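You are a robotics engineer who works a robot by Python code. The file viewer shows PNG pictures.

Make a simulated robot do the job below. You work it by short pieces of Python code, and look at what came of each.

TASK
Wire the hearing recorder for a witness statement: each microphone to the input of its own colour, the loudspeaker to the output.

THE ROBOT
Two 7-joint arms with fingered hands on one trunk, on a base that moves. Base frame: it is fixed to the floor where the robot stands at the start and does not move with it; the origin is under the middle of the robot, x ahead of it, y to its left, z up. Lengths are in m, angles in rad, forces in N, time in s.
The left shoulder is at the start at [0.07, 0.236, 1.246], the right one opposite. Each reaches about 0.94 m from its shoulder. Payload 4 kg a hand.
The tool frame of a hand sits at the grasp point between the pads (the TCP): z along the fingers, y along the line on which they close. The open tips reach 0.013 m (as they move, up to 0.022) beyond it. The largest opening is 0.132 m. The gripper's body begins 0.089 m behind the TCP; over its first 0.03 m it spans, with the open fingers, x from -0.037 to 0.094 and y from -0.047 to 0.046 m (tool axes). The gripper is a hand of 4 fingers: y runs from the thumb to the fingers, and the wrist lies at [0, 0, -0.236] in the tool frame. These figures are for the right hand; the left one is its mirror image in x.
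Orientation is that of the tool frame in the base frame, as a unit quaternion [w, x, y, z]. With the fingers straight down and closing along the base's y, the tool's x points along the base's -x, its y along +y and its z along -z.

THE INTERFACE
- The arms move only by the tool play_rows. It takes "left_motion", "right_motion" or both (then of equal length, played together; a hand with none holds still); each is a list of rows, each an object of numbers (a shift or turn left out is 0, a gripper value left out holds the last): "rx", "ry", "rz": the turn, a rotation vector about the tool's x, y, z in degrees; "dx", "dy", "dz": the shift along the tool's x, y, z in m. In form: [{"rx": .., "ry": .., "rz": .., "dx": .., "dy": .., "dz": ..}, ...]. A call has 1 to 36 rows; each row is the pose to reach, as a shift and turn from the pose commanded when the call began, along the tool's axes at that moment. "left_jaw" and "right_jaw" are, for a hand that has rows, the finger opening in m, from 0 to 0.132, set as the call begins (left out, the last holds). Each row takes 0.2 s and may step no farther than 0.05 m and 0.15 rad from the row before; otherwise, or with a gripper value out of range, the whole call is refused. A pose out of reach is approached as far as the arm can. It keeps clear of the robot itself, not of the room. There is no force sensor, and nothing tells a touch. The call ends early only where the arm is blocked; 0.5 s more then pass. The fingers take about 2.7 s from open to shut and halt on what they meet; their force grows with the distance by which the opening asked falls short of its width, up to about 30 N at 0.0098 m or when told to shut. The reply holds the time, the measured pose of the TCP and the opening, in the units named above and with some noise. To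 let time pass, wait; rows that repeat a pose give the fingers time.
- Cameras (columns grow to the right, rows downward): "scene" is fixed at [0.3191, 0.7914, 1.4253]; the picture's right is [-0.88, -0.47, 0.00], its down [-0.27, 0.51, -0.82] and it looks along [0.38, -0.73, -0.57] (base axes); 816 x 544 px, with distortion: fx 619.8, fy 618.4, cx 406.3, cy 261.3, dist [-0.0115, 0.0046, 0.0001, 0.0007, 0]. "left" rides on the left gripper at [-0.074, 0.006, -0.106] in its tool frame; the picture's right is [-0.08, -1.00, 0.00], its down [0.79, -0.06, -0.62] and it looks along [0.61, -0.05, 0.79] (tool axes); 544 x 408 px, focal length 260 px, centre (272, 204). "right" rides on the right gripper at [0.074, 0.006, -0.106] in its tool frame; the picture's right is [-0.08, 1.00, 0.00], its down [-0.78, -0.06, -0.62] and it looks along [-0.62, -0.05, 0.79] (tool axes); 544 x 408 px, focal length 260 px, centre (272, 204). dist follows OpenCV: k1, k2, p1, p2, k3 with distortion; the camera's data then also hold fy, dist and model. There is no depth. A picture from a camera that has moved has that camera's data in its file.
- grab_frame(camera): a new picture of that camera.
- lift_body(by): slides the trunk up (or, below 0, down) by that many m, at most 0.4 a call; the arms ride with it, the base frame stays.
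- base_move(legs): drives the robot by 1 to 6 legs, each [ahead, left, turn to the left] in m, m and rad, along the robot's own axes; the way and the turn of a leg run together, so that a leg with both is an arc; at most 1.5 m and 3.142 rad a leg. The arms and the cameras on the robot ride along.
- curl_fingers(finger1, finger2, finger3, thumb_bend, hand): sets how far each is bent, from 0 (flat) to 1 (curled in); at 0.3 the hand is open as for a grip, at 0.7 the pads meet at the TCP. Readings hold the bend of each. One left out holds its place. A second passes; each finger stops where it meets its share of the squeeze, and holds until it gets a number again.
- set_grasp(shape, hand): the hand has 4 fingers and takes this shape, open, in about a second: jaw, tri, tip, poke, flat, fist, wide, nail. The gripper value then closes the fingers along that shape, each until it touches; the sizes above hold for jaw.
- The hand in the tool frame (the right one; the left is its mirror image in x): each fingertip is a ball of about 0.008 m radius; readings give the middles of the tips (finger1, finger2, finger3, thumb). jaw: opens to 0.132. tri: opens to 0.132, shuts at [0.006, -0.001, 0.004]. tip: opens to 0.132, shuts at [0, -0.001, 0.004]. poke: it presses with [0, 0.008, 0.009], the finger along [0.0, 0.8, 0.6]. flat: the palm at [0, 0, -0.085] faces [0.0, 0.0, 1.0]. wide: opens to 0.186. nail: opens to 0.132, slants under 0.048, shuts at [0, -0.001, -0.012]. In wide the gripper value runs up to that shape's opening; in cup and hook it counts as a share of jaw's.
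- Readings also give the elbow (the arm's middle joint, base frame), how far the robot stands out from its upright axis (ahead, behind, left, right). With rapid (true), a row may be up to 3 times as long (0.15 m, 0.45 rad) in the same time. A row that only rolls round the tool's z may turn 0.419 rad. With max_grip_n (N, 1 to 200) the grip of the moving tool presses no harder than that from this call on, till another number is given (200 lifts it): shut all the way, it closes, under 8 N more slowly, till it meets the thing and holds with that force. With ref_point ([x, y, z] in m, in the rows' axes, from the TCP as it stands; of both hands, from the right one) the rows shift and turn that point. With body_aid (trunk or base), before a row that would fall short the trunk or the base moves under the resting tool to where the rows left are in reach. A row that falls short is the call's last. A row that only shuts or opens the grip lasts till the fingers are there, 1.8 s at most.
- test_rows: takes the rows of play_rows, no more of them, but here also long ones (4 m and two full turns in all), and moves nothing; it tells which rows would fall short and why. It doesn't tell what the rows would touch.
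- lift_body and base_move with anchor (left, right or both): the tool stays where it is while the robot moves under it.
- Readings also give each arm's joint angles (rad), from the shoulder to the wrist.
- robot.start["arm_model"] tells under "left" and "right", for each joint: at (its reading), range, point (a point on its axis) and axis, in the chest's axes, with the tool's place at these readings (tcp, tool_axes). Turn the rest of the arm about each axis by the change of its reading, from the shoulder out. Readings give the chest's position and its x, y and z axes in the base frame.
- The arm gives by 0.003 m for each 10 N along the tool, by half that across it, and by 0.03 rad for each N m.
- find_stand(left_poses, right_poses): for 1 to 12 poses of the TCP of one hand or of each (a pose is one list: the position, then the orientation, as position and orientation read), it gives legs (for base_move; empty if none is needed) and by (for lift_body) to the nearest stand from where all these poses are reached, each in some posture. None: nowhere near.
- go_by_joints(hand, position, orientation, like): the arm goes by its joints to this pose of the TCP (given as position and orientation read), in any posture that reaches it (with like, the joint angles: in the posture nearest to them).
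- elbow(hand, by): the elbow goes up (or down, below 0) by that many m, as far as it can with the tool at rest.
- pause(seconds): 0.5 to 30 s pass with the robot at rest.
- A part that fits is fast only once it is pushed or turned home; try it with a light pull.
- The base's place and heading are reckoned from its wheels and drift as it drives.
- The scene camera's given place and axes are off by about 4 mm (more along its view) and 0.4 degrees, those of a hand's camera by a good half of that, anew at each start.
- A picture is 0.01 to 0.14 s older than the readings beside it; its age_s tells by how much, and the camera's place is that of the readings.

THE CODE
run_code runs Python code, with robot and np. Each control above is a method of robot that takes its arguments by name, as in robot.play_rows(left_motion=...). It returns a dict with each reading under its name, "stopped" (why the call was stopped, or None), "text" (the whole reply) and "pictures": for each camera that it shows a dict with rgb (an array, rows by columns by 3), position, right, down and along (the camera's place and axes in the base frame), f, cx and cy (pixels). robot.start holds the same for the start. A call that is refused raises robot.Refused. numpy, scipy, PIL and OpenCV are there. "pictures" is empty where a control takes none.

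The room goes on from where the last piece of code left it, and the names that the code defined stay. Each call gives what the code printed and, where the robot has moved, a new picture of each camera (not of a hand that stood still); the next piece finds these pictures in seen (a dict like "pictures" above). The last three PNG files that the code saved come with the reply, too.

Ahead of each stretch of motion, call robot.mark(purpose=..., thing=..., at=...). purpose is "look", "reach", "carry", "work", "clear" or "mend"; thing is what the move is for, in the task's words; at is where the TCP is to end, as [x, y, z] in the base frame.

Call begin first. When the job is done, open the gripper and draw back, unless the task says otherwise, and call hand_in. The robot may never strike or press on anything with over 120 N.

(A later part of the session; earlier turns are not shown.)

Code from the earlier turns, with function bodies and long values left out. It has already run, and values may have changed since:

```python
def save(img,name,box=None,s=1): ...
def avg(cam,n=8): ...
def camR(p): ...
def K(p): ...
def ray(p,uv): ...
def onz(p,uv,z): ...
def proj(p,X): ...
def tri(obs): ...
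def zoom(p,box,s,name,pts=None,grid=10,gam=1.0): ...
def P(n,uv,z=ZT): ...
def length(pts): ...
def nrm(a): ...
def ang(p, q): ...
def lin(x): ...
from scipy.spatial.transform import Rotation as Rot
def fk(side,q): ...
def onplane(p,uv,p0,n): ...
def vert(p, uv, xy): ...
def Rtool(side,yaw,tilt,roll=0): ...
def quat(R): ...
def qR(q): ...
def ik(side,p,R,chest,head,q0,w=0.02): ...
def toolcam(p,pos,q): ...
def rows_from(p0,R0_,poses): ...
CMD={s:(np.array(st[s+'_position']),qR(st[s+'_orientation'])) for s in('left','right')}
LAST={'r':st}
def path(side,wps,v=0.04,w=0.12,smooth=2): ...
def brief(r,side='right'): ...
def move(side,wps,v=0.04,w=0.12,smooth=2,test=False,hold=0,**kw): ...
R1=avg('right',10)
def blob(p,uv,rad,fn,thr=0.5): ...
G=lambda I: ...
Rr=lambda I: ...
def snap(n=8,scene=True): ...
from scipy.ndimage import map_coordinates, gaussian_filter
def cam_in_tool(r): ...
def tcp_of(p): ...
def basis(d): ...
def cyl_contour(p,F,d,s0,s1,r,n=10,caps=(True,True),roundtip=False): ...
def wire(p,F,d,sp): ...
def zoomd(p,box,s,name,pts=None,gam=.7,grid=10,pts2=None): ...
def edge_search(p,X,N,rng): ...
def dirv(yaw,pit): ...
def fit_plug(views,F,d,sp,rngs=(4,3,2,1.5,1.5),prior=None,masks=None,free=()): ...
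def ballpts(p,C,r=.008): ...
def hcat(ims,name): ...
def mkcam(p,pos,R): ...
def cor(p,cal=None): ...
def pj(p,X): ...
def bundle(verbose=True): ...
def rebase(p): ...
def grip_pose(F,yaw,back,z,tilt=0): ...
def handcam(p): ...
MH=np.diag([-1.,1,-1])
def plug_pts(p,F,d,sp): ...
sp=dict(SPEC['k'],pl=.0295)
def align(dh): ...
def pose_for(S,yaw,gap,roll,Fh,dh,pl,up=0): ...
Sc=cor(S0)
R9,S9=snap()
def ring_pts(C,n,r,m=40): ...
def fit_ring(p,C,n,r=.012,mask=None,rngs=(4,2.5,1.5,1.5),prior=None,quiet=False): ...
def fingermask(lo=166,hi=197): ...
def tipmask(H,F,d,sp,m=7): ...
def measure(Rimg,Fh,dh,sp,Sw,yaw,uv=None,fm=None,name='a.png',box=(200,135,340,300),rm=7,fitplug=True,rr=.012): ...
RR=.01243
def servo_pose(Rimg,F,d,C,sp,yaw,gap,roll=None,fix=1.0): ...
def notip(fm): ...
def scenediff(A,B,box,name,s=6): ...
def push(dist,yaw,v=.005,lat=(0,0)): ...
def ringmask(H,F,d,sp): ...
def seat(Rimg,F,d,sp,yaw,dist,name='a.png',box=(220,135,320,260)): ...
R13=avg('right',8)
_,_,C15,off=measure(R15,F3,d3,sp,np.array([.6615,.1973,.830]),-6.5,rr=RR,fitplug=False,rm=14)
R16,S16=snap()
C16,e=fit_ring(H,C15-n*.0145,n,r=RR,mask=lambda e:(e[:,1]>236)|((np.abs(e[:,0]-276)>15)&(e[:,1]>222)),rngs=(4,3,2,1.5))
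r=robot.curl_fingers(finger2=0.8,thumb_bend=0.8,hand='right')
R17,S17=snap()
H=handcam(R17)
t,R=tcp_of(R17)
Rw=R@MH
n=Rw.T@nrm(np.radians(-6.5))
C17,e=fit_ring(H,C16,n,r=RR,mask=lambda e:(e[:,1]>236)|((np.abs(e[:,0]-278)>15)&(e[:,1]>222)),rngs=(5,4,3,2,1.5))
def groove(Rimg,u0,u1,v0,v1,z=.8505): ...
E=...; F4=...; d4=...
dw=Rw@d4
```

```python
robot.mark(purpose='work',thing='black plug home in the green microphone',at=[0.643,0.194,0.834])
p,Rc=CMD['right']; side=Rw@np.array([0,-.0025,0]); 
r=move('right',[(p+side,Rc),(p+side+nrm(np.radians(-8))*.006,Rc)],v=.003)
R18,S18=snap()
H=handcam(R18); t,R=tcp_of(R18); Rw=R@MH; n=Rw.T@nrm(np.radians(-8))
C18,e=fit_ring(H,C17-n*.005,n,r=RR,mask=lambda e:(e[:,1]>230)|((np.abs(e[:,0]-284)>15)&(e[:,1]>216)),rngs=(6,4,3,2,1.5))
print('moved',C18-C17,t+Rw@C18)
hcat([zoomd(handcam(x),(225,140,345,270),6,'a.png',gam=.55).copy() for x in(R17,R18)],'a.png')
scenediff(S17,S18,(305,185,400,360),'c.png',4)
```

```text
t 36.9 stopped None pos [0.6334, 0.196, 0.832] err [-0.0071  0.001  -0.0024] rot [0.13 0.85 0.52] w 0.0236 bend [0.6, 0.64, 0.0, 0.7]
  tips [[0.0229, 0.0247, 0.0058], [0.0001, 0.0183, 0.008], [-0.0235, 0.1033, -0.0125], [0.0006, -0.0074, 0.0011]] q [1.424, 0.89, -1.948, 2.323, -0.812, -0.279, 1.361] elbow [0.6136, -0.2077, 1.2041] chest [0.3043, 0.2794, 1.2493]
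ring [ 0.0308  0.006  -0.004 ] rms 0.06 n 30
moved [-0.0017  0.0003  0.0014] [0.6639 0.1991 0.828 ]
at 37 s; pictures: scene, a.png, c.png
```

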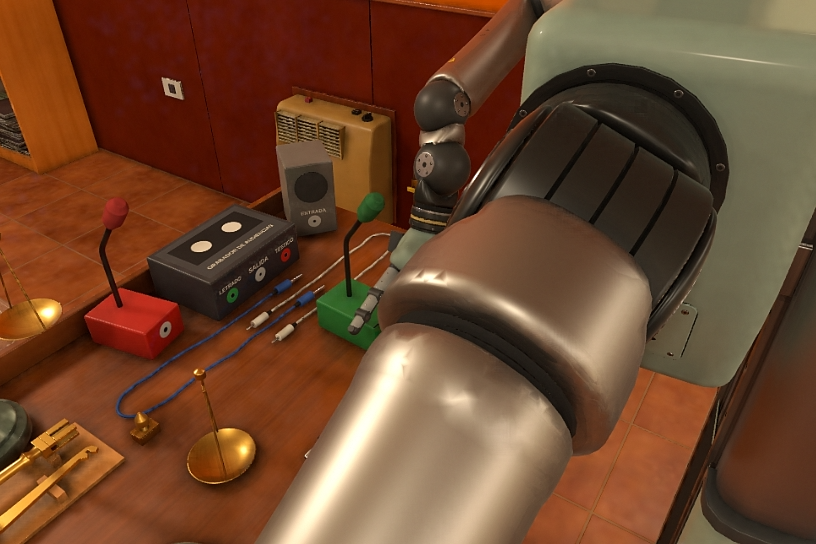

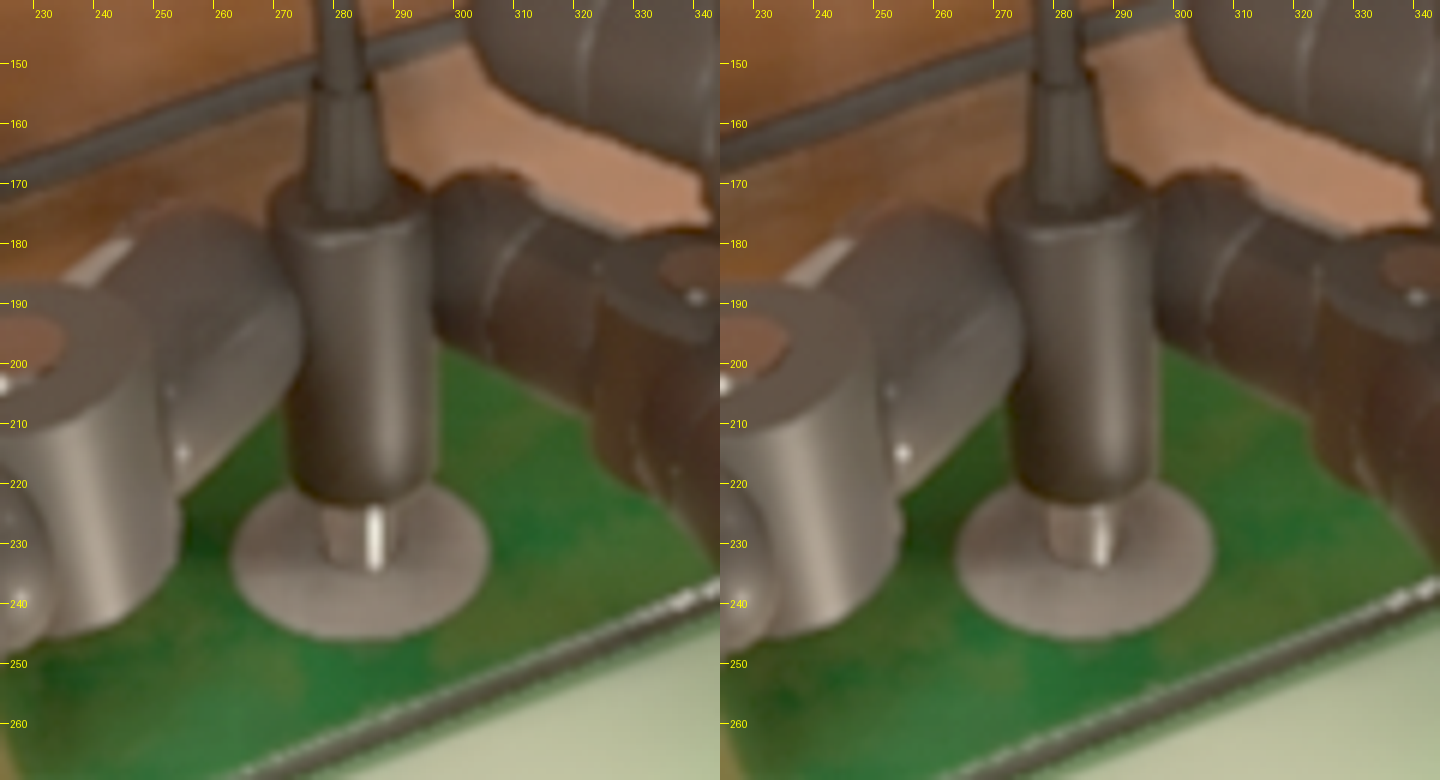

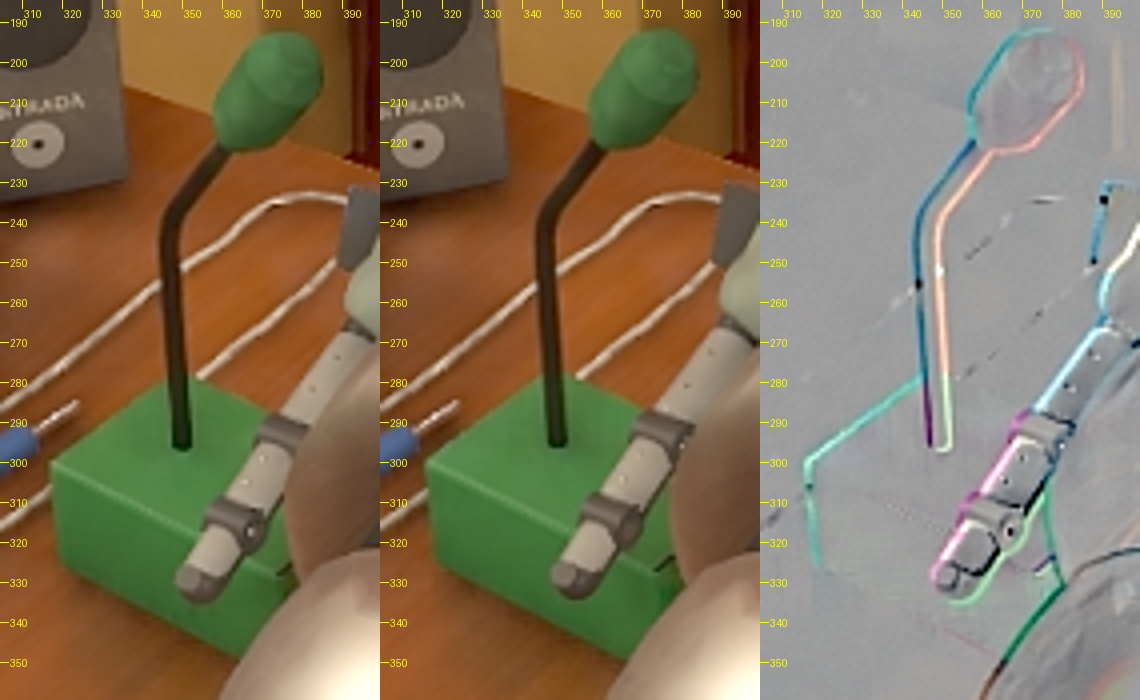

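```python
print('err by camera',tcp_of(R18)[0]-CMD['right'][0])
robot.mark(purpose='mend',thing='black plug, take off the side load',at=[0.634,0.196,0.832])
p,Rc=CMD['right']
r=move('right',[(p+[-.005,.0006,-.0027],Rc)],v=.004)
R19,S19=snap()
print('err by camera',tcp_of(R19)[0]-CMD['right'][0])
H=handcam(R19); t,R=tcp_of(R19); Rw=R@MH; n=Rw.T@nrm(np.radians(-8))
C19,e=fit_ring(H,C18,n,r=RR,mask=lambda e:(e[:,1]>230)|((np.abs(e[:,0]-284)>15)&(e[:,1]>216)),rngs=(6,4,3,2,1.5))
print('moved',C19-C18,t+Rw@C19)
hcat([zoomd(handcam(x),(225,140,345,270),6,'a.png',gam=.55).copy() for x in(R18,R19)],'a.png')
scenediff(S18,S19,(305,185,400,360),'c.png',4)
```

```text
err by camera [-0.0078  0.0003 -0.0033]
t 37.6 stopped None pos [0.6343, 0.1955, 0.8322] err [-0.0012 -0.0001  0.0005] rot [0.1  0.45 0.2 ] w 0.0233 bend [0.6, 0.63, 0.0, 0.7]
  tips [[0.0229, 0.0247, 0.0058], [0.0001, 0.0183, 0.008], [-0.0235, 0.1033, -0.0125], [0.0, -0.0052, 0.0009]] q [1.417, 0.894, -1.95, 2.328, -0.806, -0.295, 1.36] elbow [0.6083, -0.2085, 1.2028] chest [0.3043, 0.2795, 1.249]
err by camera [-0.0035  0.0008 -0.0004]
ring [ 0.0309  0.0063 -0.0027] rms 0.08 n 30
moved [0.0001 0.0004 0.0014] [0.6635 0.1998 0.8298]
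at 38 s; pictures: scene, a.png, c.png
```

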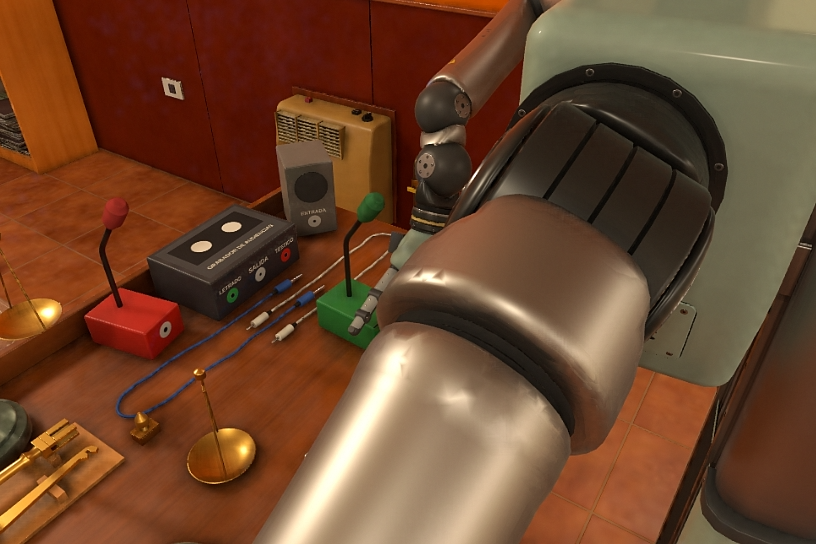

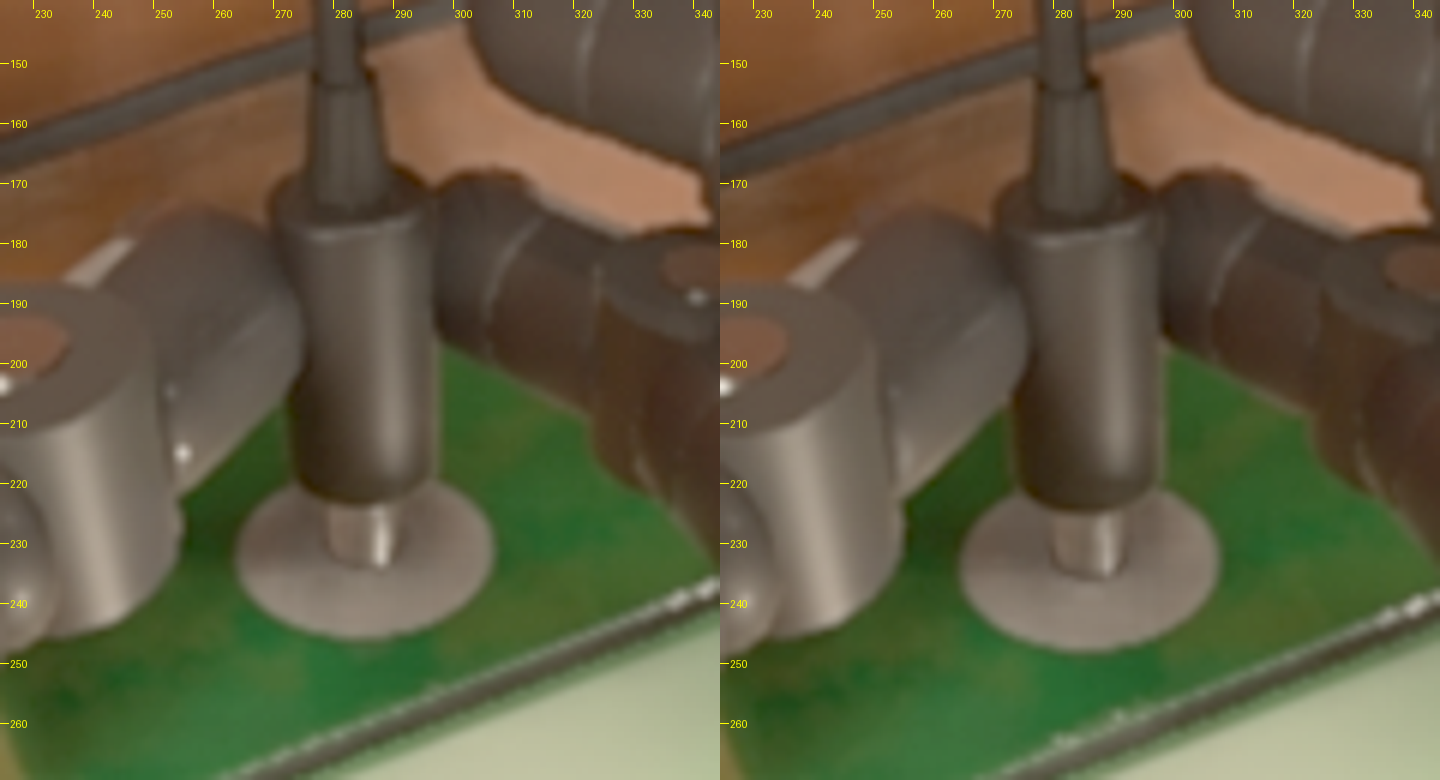

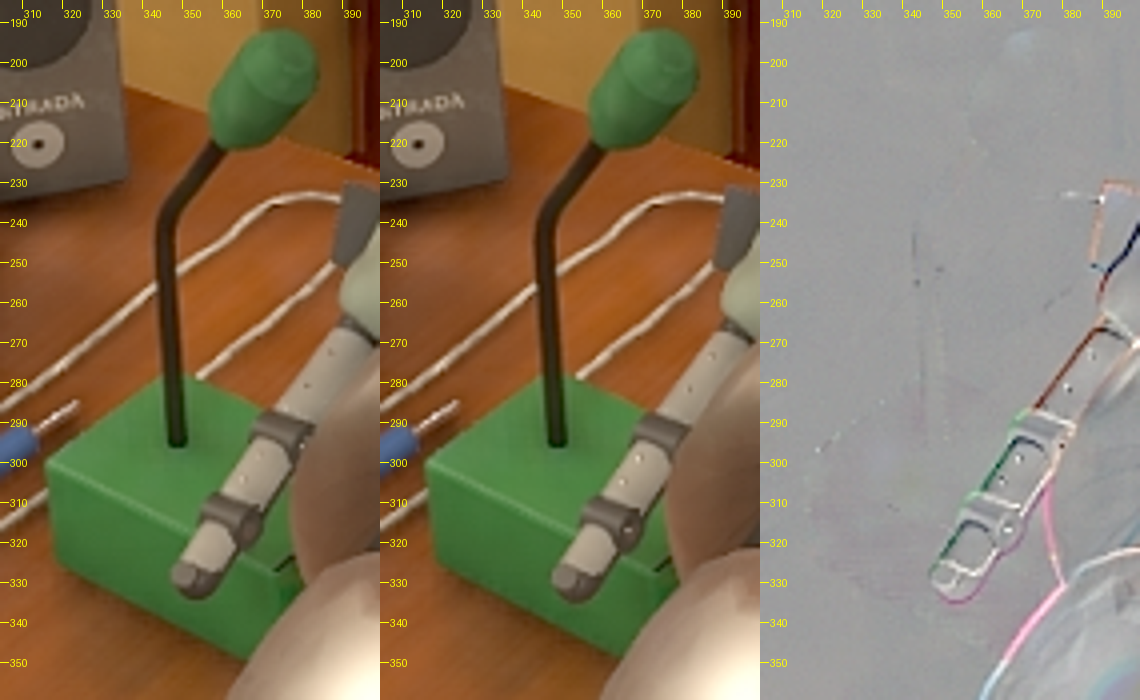

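```python
robot.mark(purpose='work',thing='black plug home in the green microphone',at=[0.645,0.194,0.832])
r=push(.007,-8,v=.003)
R20,S20=snap()
print('err by camera',tcp_of(R20)[0]-CMD['right'][0])
H=handcam(R20); t,R=tcp_of(R20); Rw=R@MH; n=Rw.T@nrm(np.radians(-8))
C20,e=fit_ring(H,C19-n*.002,n,r=RR,mask=lambda e:(e[:,1]>232)|((np.abs(e[:,0]-284)>15)&(e[:,1]>218)),rngs=(6,4,3,2,1.5))
print('moved',C20-C19,t+Rw@C20)
hcat([zoomd(handcam(x),(225,140,345,270),6,'a.png',gam=.55).copy() for x in(R19,R20)],'a.png')
scenediff(S19,S20,(305,185,400,360),'c.png',4)
```

```text
t 38.5 stopped None pos [0.6337, 0.1951, 0.8306] err [-0.0087  0.0005 -0.0011] rot [0.13 0.85 0.52] w 0.0233 bend [0.6, 0.63, 0.0, 0.7]
  tips [[0.0229, 0.0247, 0.0058], [0.0001, 0.0183, 0.008], [-0.0235, 0.1033, -0.0125], [0.0, -0.0052, 0.0009]] q [1.417, 0.894, -1.946, 2.318, -0.808, -0.276, 1.349] elbow [0.6083, -0.2085, 1.2028] chest [0.3031, 0.2795, 1.2474]
err by camera [-0.0094  0.0009 -0.0012]
ring [ 0.0302  0.0073 -0.0024] rms 0.05 n 29
moved [-0.0007  0.0009  0.0002] [0.6639 0.2    0.8295]
at 39 s; pictures: scene, a.png, c.png
```

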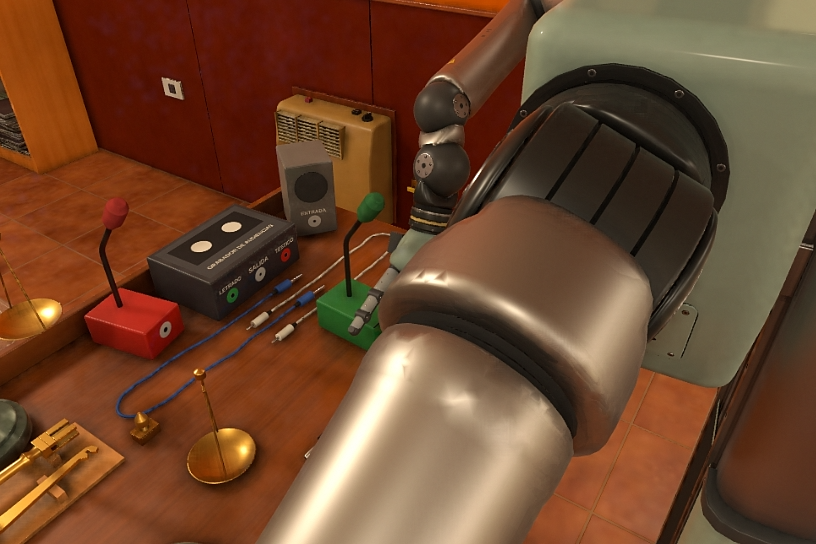

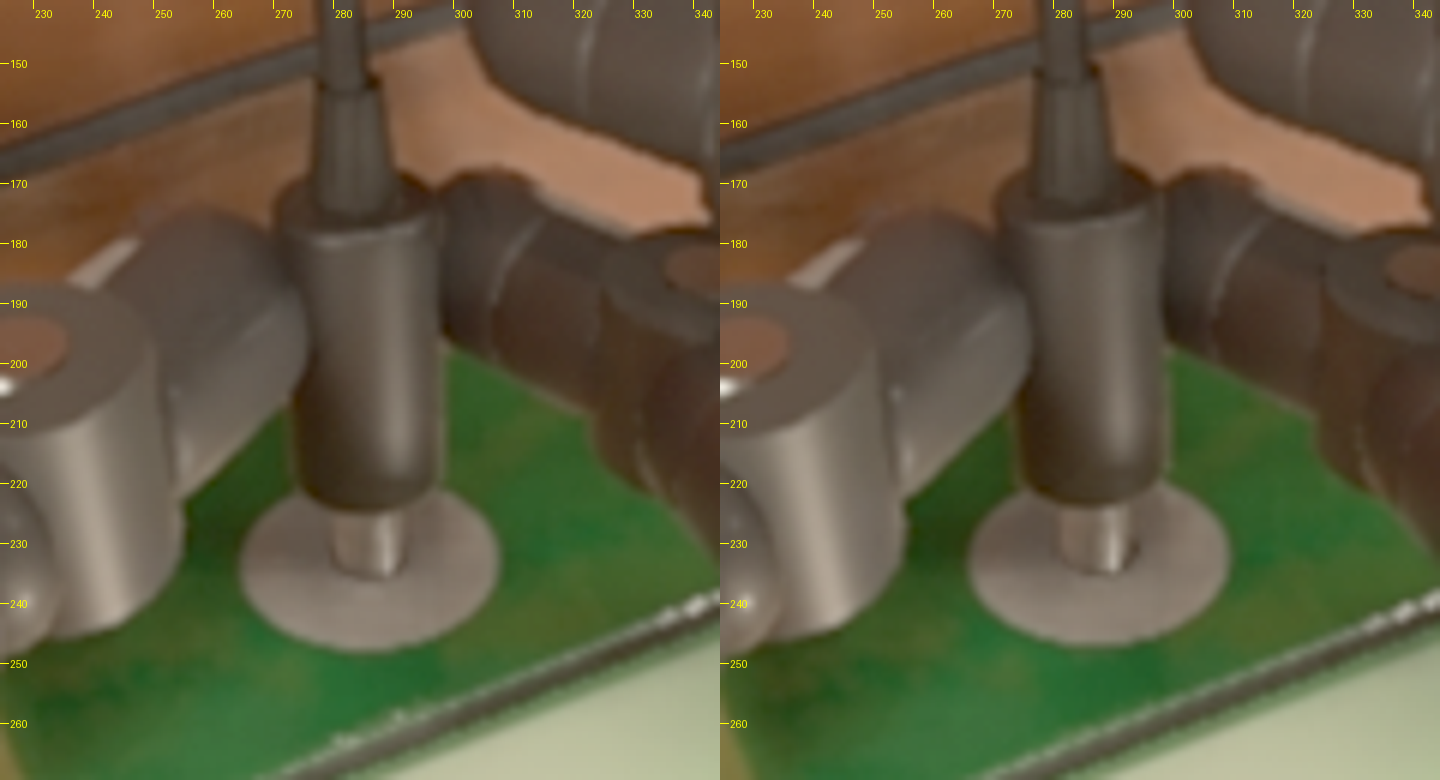

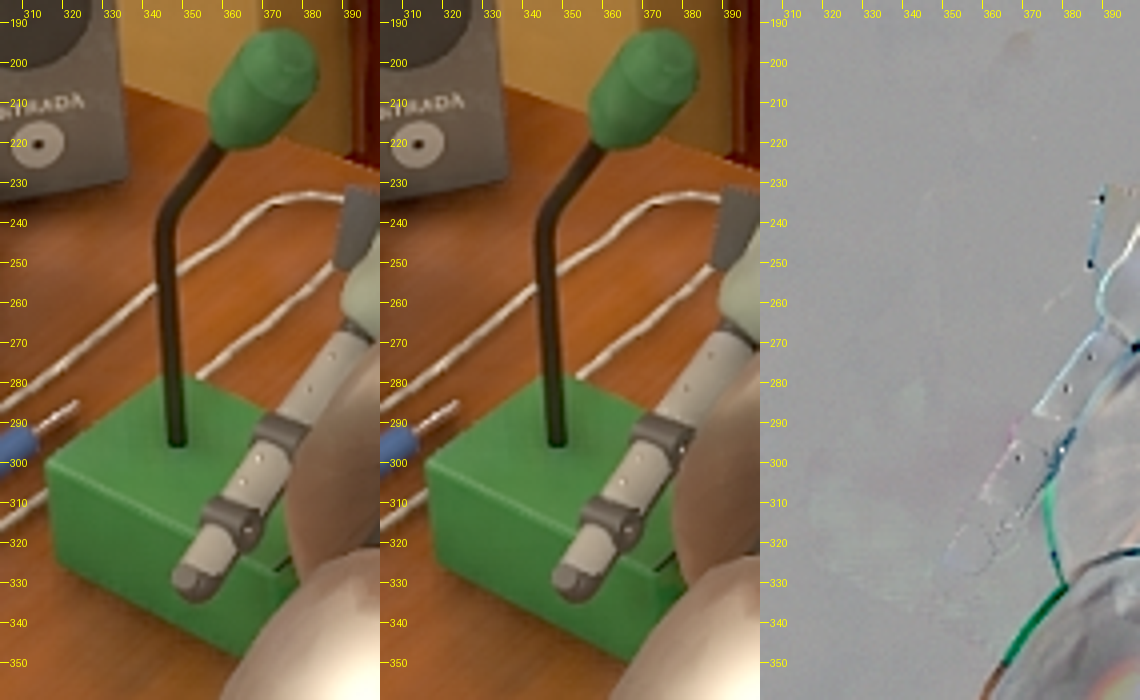

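```python
p,Rc=CMD['right']; side=Rw@np.array([0,.0012,0])
r=move('right',[(p+side,Rc),(p+side+nrm(np.radians(-8))*.003,Rc)],v=.0012)
R21,S21=snap()
print('err by camera',tcp_of(R21)[0]-CMD['right'][0])
H=handcam(R21); t,R=tcp_of(R21); Rw=R@MH; n=Rw.T@nrm(np.radians(-8))
C21,e=fit_ring(H,C20-n*.002,n,r=RR,mask=lambda e:(e[:,1]>232)|((np.abs(e[:,0]-284)>15)&(e[:,1]>218)),rngs=(6,4,3,2,1.5))
print('moved',C21-C20,t+Rw@C21)
hcat([zoomd(handcam(x),(225,140,345,270),6,'a.png',gam=.55).copy() for x in(R20,R21)],'a.png')
scenediff(S20,S21,(305,185,400,360),'c.png',4)
```

```text
t 40.0 stopped None pos [0.6408, 0.1949, 0.8314] err [-0.0047 -0.0004 -0.0008] rot [0.02 0.74 0.49] w 0.0233 bend [0.6, 0.63, 0.0, 0.7]
  tips [[0.0229, 0.0247, 0.0058], [0.0001, 0.0183, 0.008], [-0.0235, 0.1033, -0.0125], [0.0, -0.0052, 0.0009]] q [1.422, 0.892, -1.941, 2.304, -0.813, -0.264, 1.347] elbow [0.6121, -0.2087, 1.2022] chest [0.3035, 0.2794, 1.2474]
err by camera [-0.0062 -0.0003 -0.0007]
ring [ 0.03    0.0068 -0.003 ] rms 0.06 n 29
moved [-0.0002 -0.0005 -0.0006] [0.6699 0.1992 0.8298]
at 40 s; pictures: scene, right, a.png, c.png
```

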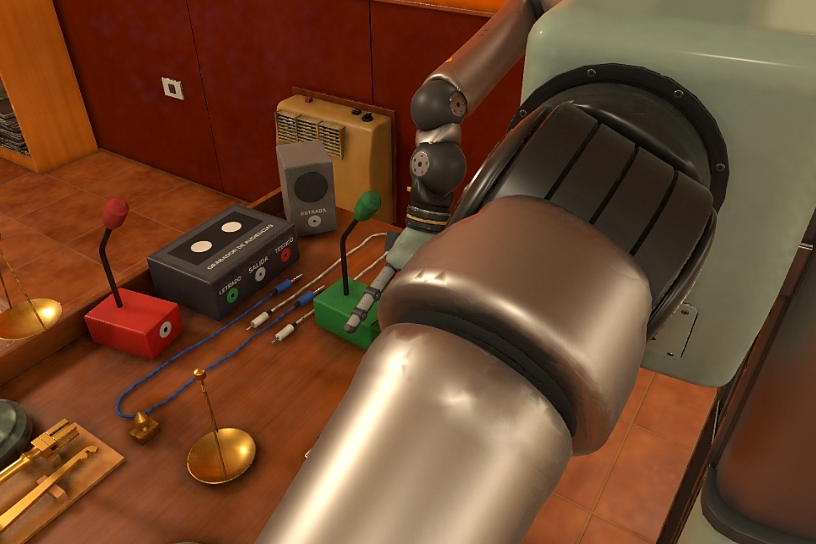

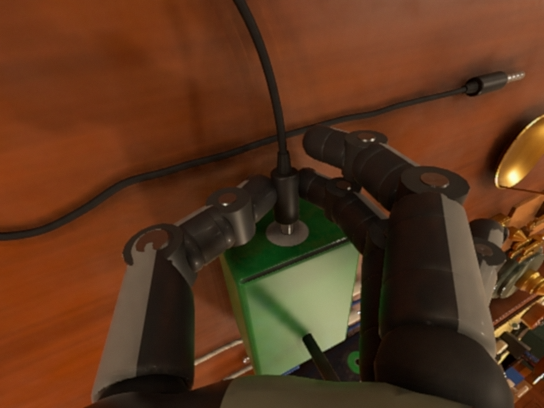

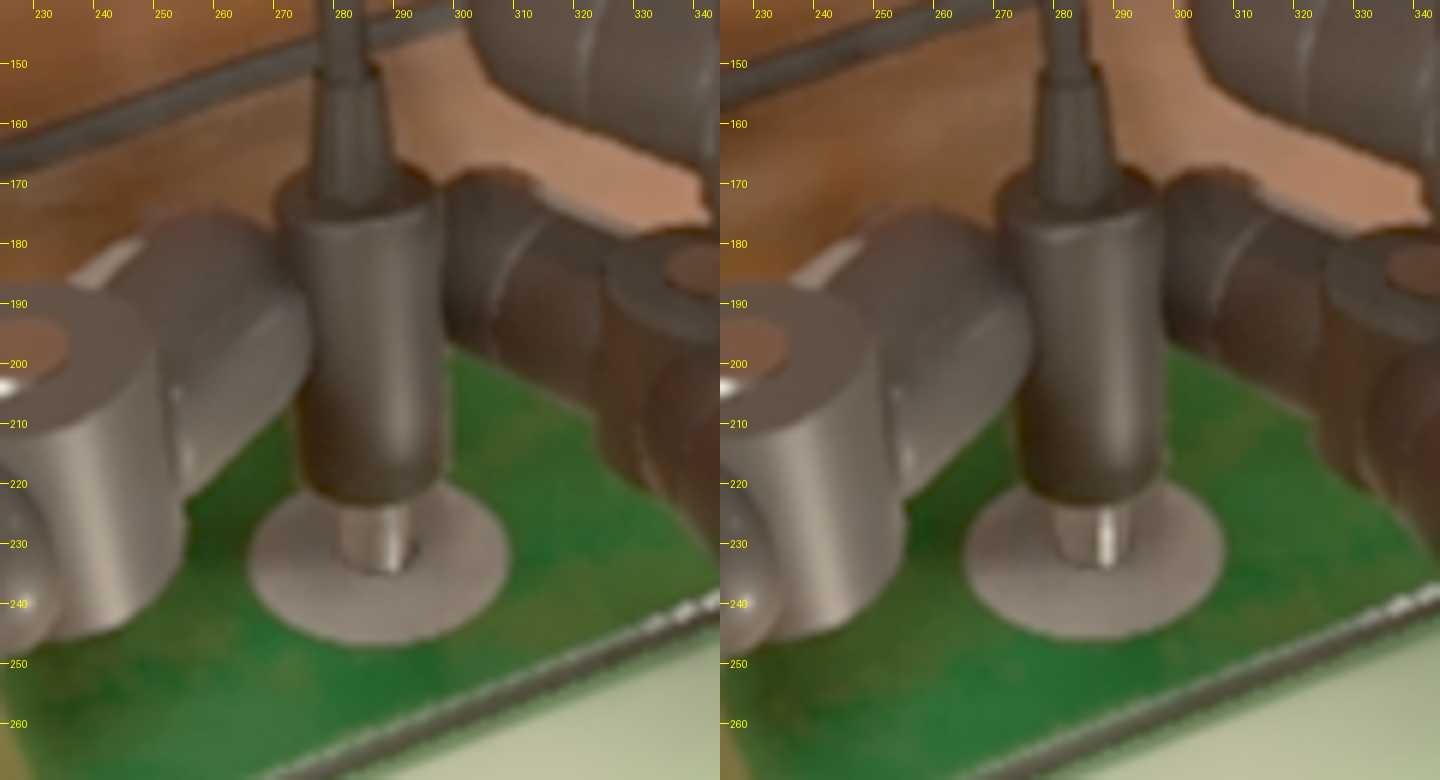

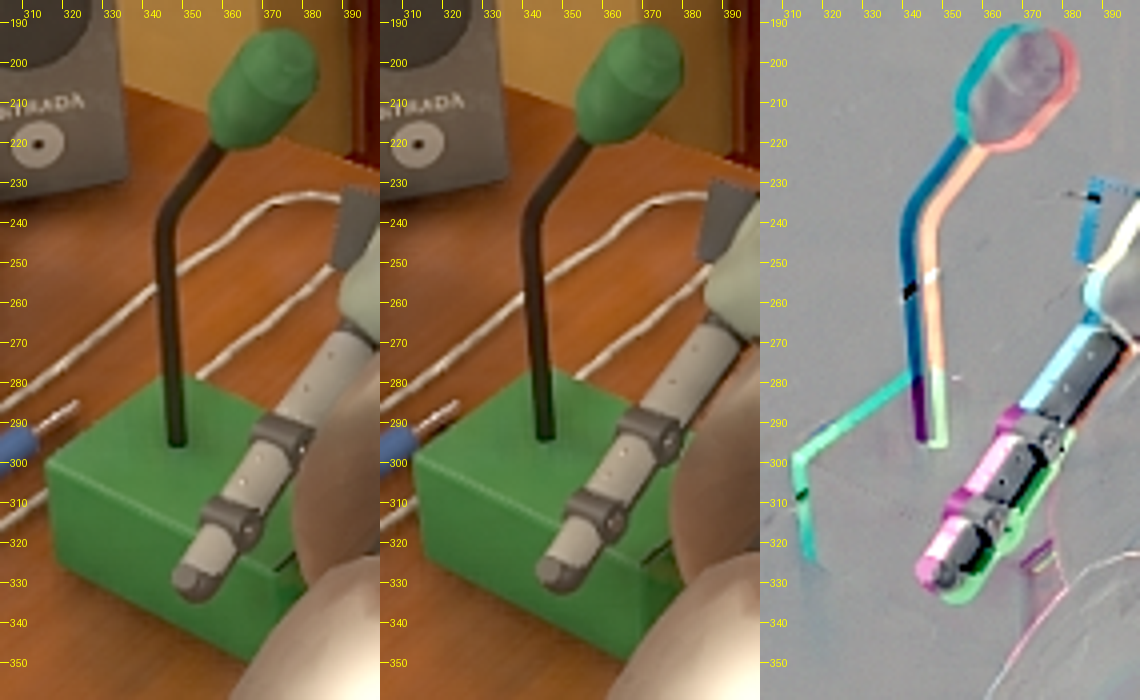

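```python
robot.mark(purpose='work',thing='light pull on the black plug',at=[0.637,0.196,0.832])
r=push(-.009,-8,v=.003,lat=(0,-.0003))
R22,S22=snap()
print('err by camera',tcp_of(R22)[0]-CMD['right'][0])
H=handcam(R22); t,R=tcp_of(R22); Rw=R@MH; n=Rw.T@nrm(np.radians(-8))
C22,e=fit_ring(H,C21+n*.002,n,r=RR,mask=lambda e:(e[:,1]>232)|((np.abs(e[:,0]-284)>15)&(e[:,1]>218)),rngs=(6,4,3,2,1.5))
print('moved',C22-C21,t+Rw@C22)
hcat([zoomd(handcam(x),(225,140,345,270),6,'a.png',gam=.55).copy() for x in(R21,R22)],'a.png')
scenediff(S21,S22,(305,185,400,360),'c.png',4)
```

```text
t 41.1 stopped None pos [0.6385, 0.1954, 0.8315] err [ 0.0019 -0.0011 -0.0004] rot [ 0.09  0.28 -0.08] w 0.0232 bend [0.6, 0.63, 0.0, 0.7]
  tips [[0.0229, 0.0247, 0.0058], [0.0001, 0.0183, 0.008], [-0.0235, 0.1033, -0.0125], [0.0, -0.0052, 0.0009]] q [1.415, 0.895, -1.939, 2.32, -0.81, -0.291, 1.356] elbow [0.6099, -0.2077, 1.2024] chest [0.3066, 0.2794, 1.2488]
err by camera [ 0.0016 -0.001  -0.0019]
ring [ 0.0311  0.0065 -0.0028] rms 0.07 n 30
moved [ 0.0011 -0.0003  0.0003] [0.6699 0.1989 0.8286]
at 41 s; pictures: scene, a.png, c.png
```

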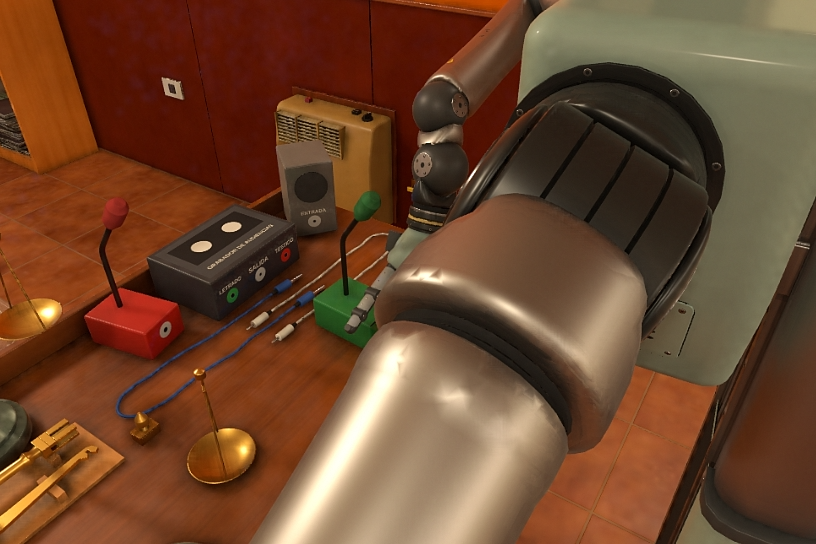

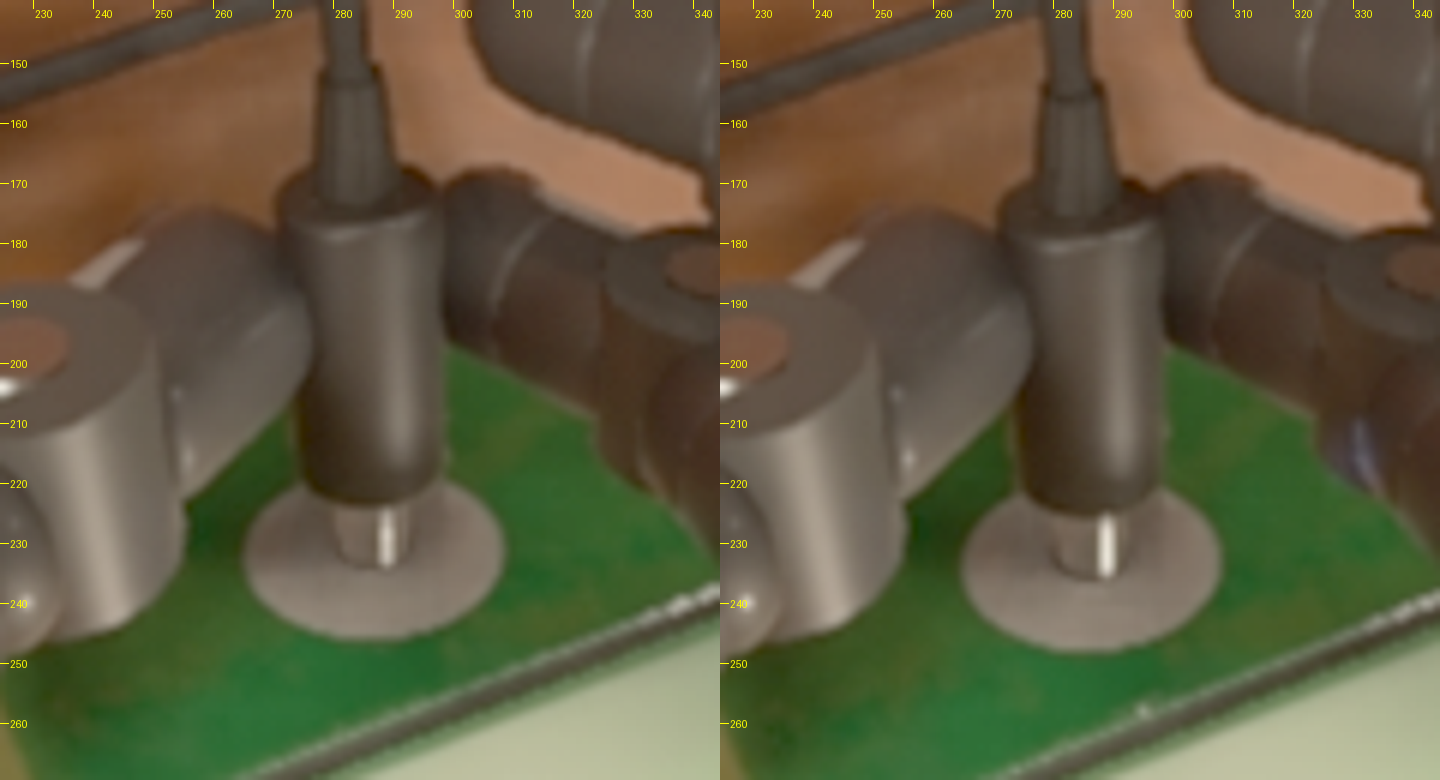

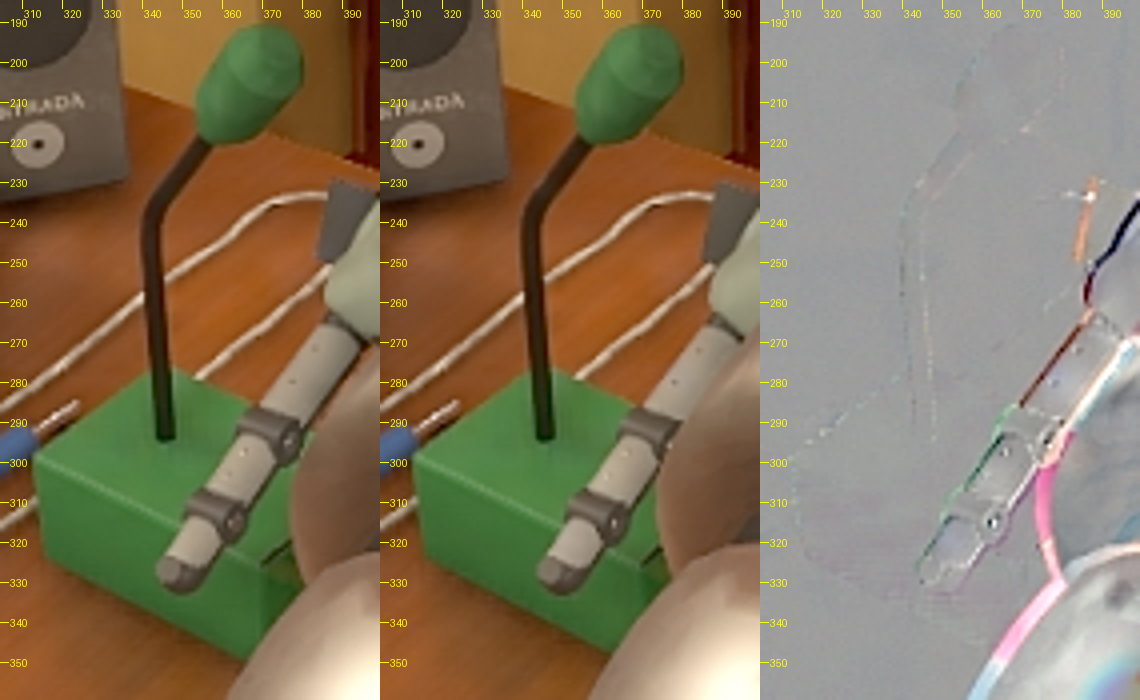

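```python
def obox(c,yaw,size): return ('box',np.array(c,float),Rot.from_euler('z',yaw,degrees=True).as_matrix(),np.array(size)/2)
def mic_obs(S,yaw):
    d=nrm(np.radians(yaw)); S=np.array([S[0],S[1],0]); Z=np.array([0,0,1.])
    g=S+d*.076
    return {'base':obox(S+d*.055+Z*.826,yaw,(.11,.074,.052)),'neck':('cap',g+Z*.85,g+Z*.95,.005),'neck2':('cap',g+Z*.95,g-d*.029+Z*.992,.005),'head':('cap',g-d*.033+Z*.999,g-d*.051+Z*1.028,.018)}
def set_obs(mg=(.670,.199),mgy=-8,mr=(.9445,.355),mry=7):
    global OB
    OB={'rec':obox((.984,.182,.838),-2.6,(.146,.2,.076)),'spk':obox((.957,-.021,.872),-43.5,(.082,.082,.144)),'pan':('cap',np.array([.729,.486,.80]),np.array([.729,.486,.81]),.046),
        'stem':('cap',np.array([.727,.485,.8]),np.array([.727,.485,.96]),.01),'pan2':('cap',np.array([.97,.50,.95]),np.array([.97,.50,1.2]),.06),'table':obox((.8,.4,.75),-5,(.6,1,.1))}
    for k,v in mic_obs(mg,mgy).items(): OB['g'+k]=v
    for k,v in mic_obs(mr,mry).items(): OB['r'+k]=v
set_obs()
def sdist(o,P_):
    if o[0]=='box':
        q=np.abs((P_-o[1])@o[2])-o[3]; return np.linalg.norm(np.maximum(q,0),axis=1)+np.minimum(q.max(1),0)
    a,b,r=o[1:]; t=np.clip((P_-a)@(b-a)/np.sum((b-a)**2),0,1); return np.linalg.norm(P_-a-np.outer(t,b-a),axis=1)-r
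FB=[0,.3,.6,.7]; FJ=np.array([[(.103,.0125),(.087,.034),(.066,.058)],[(.074,-.005),(.0645,.024),(.0536,.053)],[(.024,-.0055),(.036,.018),(.045,.048)],[(.008,-.0055),(.024,.016),(.040,.047)]])
TJ=np.array([[(-.105,.013),(-.09,.033),(-.068,.055)],[(-.076,-.004),(-.067,.02),(-.0555,.048)],[(-.026,-.004),(-.033,.017),(-.050,.045)],[(-.010,-.004),(-.02,.017),(-.043,.044)]])
def hand_spheres(b):
    Sp=[];nm=[]
    for name,x,bb,J,base in(('f1',-.023,b[0],FJ,.037),('f2',0,b[1],FJ,.037),('f3',.023,b[2],FJ,.037),('th',0,b[3],TJ,-.033)):
        j=np.array([[np.interp(bb,FB,J[:,k,c]) for c in(0,1)] for k in range(3)]+[[base,.095]]); rr=[.008,.0112,.013,.013]
        for k in range(3):
            for s in np.linspace(0,1,4,endpoint=False): Sp.append([x,*(j[k]+(j[k+1]-j[k])*s),rr[k]+(rr[k+1]-rr[k])*s]); nm.append(name)
    for x in(-.02,.02):
        for y in(-.026,0,.026):
            for z in(.105,.125): Sp.append([x,y,z,.021]); nm.append('palm')
    for s,n_ in(((0,0,.16,.045),'ring'),((0,0,.19,.045),'ring'),((0,0,.236,.052),'wrist'),((-.076,.006,.108,.013),'cam'),((-.086,.007,.122,.02),'cam'),((-.075,0,.145,.01),'cam'),((.05,0,.108,.015),'box'),((.05,0,.128,.015),'box')): Sp.append(list(s)); nm.append(n_)
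    return np.array(Sp),nm
def clear(ps,b,elbow=True,skip=('table',),top=5):
    Sp,nm=hand_spheres(b); best={}; q=np.array(LAST['r']['right_joint angles']); ch=np.array(LAST['r']['chest position'])
    for i,(p,R) in enumerate(ps):
        P_=p+Sp[:,:3]@(R@MH).T; rr=Sp[:,3]; names=list(nm)
        if elbow and (i%2==0 or i==len(ps)-1):
            q,e,pts=ik('right',p,R,ch,0,q); w=p-R[:,2]*.236
            P_=np.r_[P_,[w+(pts[3]-w)*s for s in np.linspace(.1,1,8)]]; rr=np.r_[rr,[.05]*8]; names+=['fore']*8
        for k,o in OB.items():
            if k in skip: continue
            dd=sdist(o,P_)-rr; j=dd.argmin()
            if k not in best or dd[j]<best[k][0]: best[k]=(round(float(dd[j]),4),names[j],i)
    print(len(ps),sorted(best.items(),key=lambda kv:kv[1][0])[:top])
def two_view_plug(sF,sR,rF,rR,k):
    Fa=tri([(Sc,sF),(cor(R1),rF)])[0]; Fb=tri([(Sc,sR),(cor(R1),rR)])[0]
    a=onz(cor(R1),rF,.8073); b=onz(cor(R1),rR,.8073); print(Fa,Fb,a,b,np.linalg.norm(a-b)); return a,b
PL={}
for n_,(tip,F_,j) in dict(b2=((262.5,49.3),(282.2,51.6),(308.3,55)),b1=((260,87.3),(278.5,89.3),(302.2,91.9)),w1=((360,73.7),(351.8,73.5),(326.8,72.6)),w2=((369,33),(360.3,32.8),(332.8,31.8))).items():
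    a,b,c=[onz(cor(R1),u,.8073) for u in(tip,F_,j)]; dd=a-c; PL[n_]=(b,np.degrees(np.arctan2(dd[1],dd[0]))); print(n_,PL[n_],np.linalg.norm(a-b),np.linalg.norm(b-c))
gb=grip_pose(*PL['b2'],.018,.8145); print(gb[0])
p,Rc=CMD['right']
wps=[(p+[-.022,.003,.018],Rc),((.62,.25,.90),Rtool('right',-12,0,12)),((.69,.32,.93),Rtool('right',-35,0,0)),((.79,.31,.93),Rtool('right',-70,0,0)),((.835,.22,.91),Rtool('right',-93,0,0)),(gb[0]+[.002,0,.06],gb[1])]
ps=move('right',wps,test=True); clear(ps,[.63]*4); clear([gb],[.633]*4)
```

```text
b2 (array([0.8253, 0.1641, 0.8073]), np.float64(-100.19286982849445)) 0.028556083782648387 0.03832930342617623
b1 (array([0.8762, 0.1559, 0.8073]), np.float64(-99.87795973913285)) 0.02905508340540282 0.03760389587829808
w1 (array([0.8614, 0.2678, 0.8073]), np.float64(84.25848837137329)) 0.012461500644412921 0.037995246273272026
w2 (array([0.8102, 0.2735, 0.8073]), np.float64(84.38616923116496)) 0.012152328988339334 0.03842790062382098
[0.8289 0.1817 0.8145]
18 every row is in reach
right fingertips at the last pose, as now bent (base frame): [[0.857, 0.2, 0.869], [0.847, 0.178, 0.867], [0.928, 0.141, 0.886], [0.823, 0.183, 0.873]]
18 [('ghead', (0.0013, 'box', 2)), ('gbase', (0.0121, 'f3', 0)), ('gneck', (0.0206, 'th', 17)), ('gneck2', (0.0276, 'th', 16)), ('rec', (0.0363, 'f1', 17))]
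1 [('gbase', (-0.0057, 'th', 0)), ('gneck', (0.0188, 'th', 0)), ('rec', (0.0229, 'f1', 0)), ('gneck2', (0.0337, 'palm', 0)), ('ghead', (0.054, 'ring', 0))]
at 41 s; pictures: scene
```

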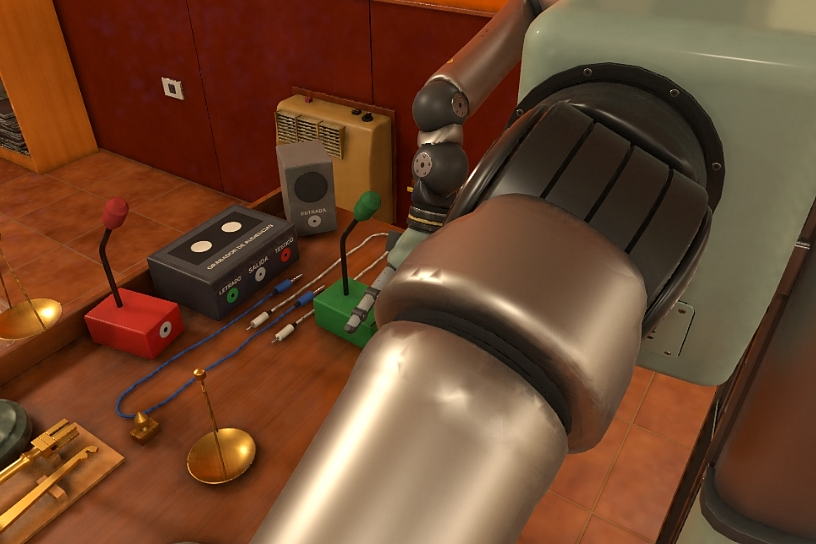

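```python
robot.mark(purpose='mend',thing='green microphone, back to its place',at=[0.627,0.197,0.832])
r=push(-.012,-8,v=.003,lat=(-.0003,-.0003))
R23,S23=snap()
print('err by camera',tcp_of(R23)[0]-CMD['right'][0])
H=handcam(R23); t,R=tcp_of(R23); Rw=R@MH; n=Rw.T@nrm(np.radians(-8))
hcat([zoomd(handcam(x),(225,140,345,270),6,'a.png',gam=.55).copy() for x in(R22,R23)],'a.png')
scenediff(S9,S23,(305,185,400,360),'c.png',4)
```

```text
t 42.4 stopped None pos [0.6227, 0.1975, 0.8309] err [-0.002  -0.0004 -0.0007] rot [0.11 0.43 0.31] w 0.0232 bend [0.6, 0.63, 0.0, 0.7]
  tips [[0.0229, 0.0247, 0.0058], [0.0001, 0.0183, 0.008], [-0.0235, 0.1033, -0.0125], [0.0001, -0.0057, -0.0006]] q [1.4, 0.895, -1.944, 2.353, -0.81, -0.325, 1.368] elbow [0.6095, -0.2108, 1.1997] chest [0.3055, 0.2788, 1.2501]
err by camera [-0.0024 -0.0002 -0.0013]
at 42 s; pictures: scene, right, a.png, c.png
```

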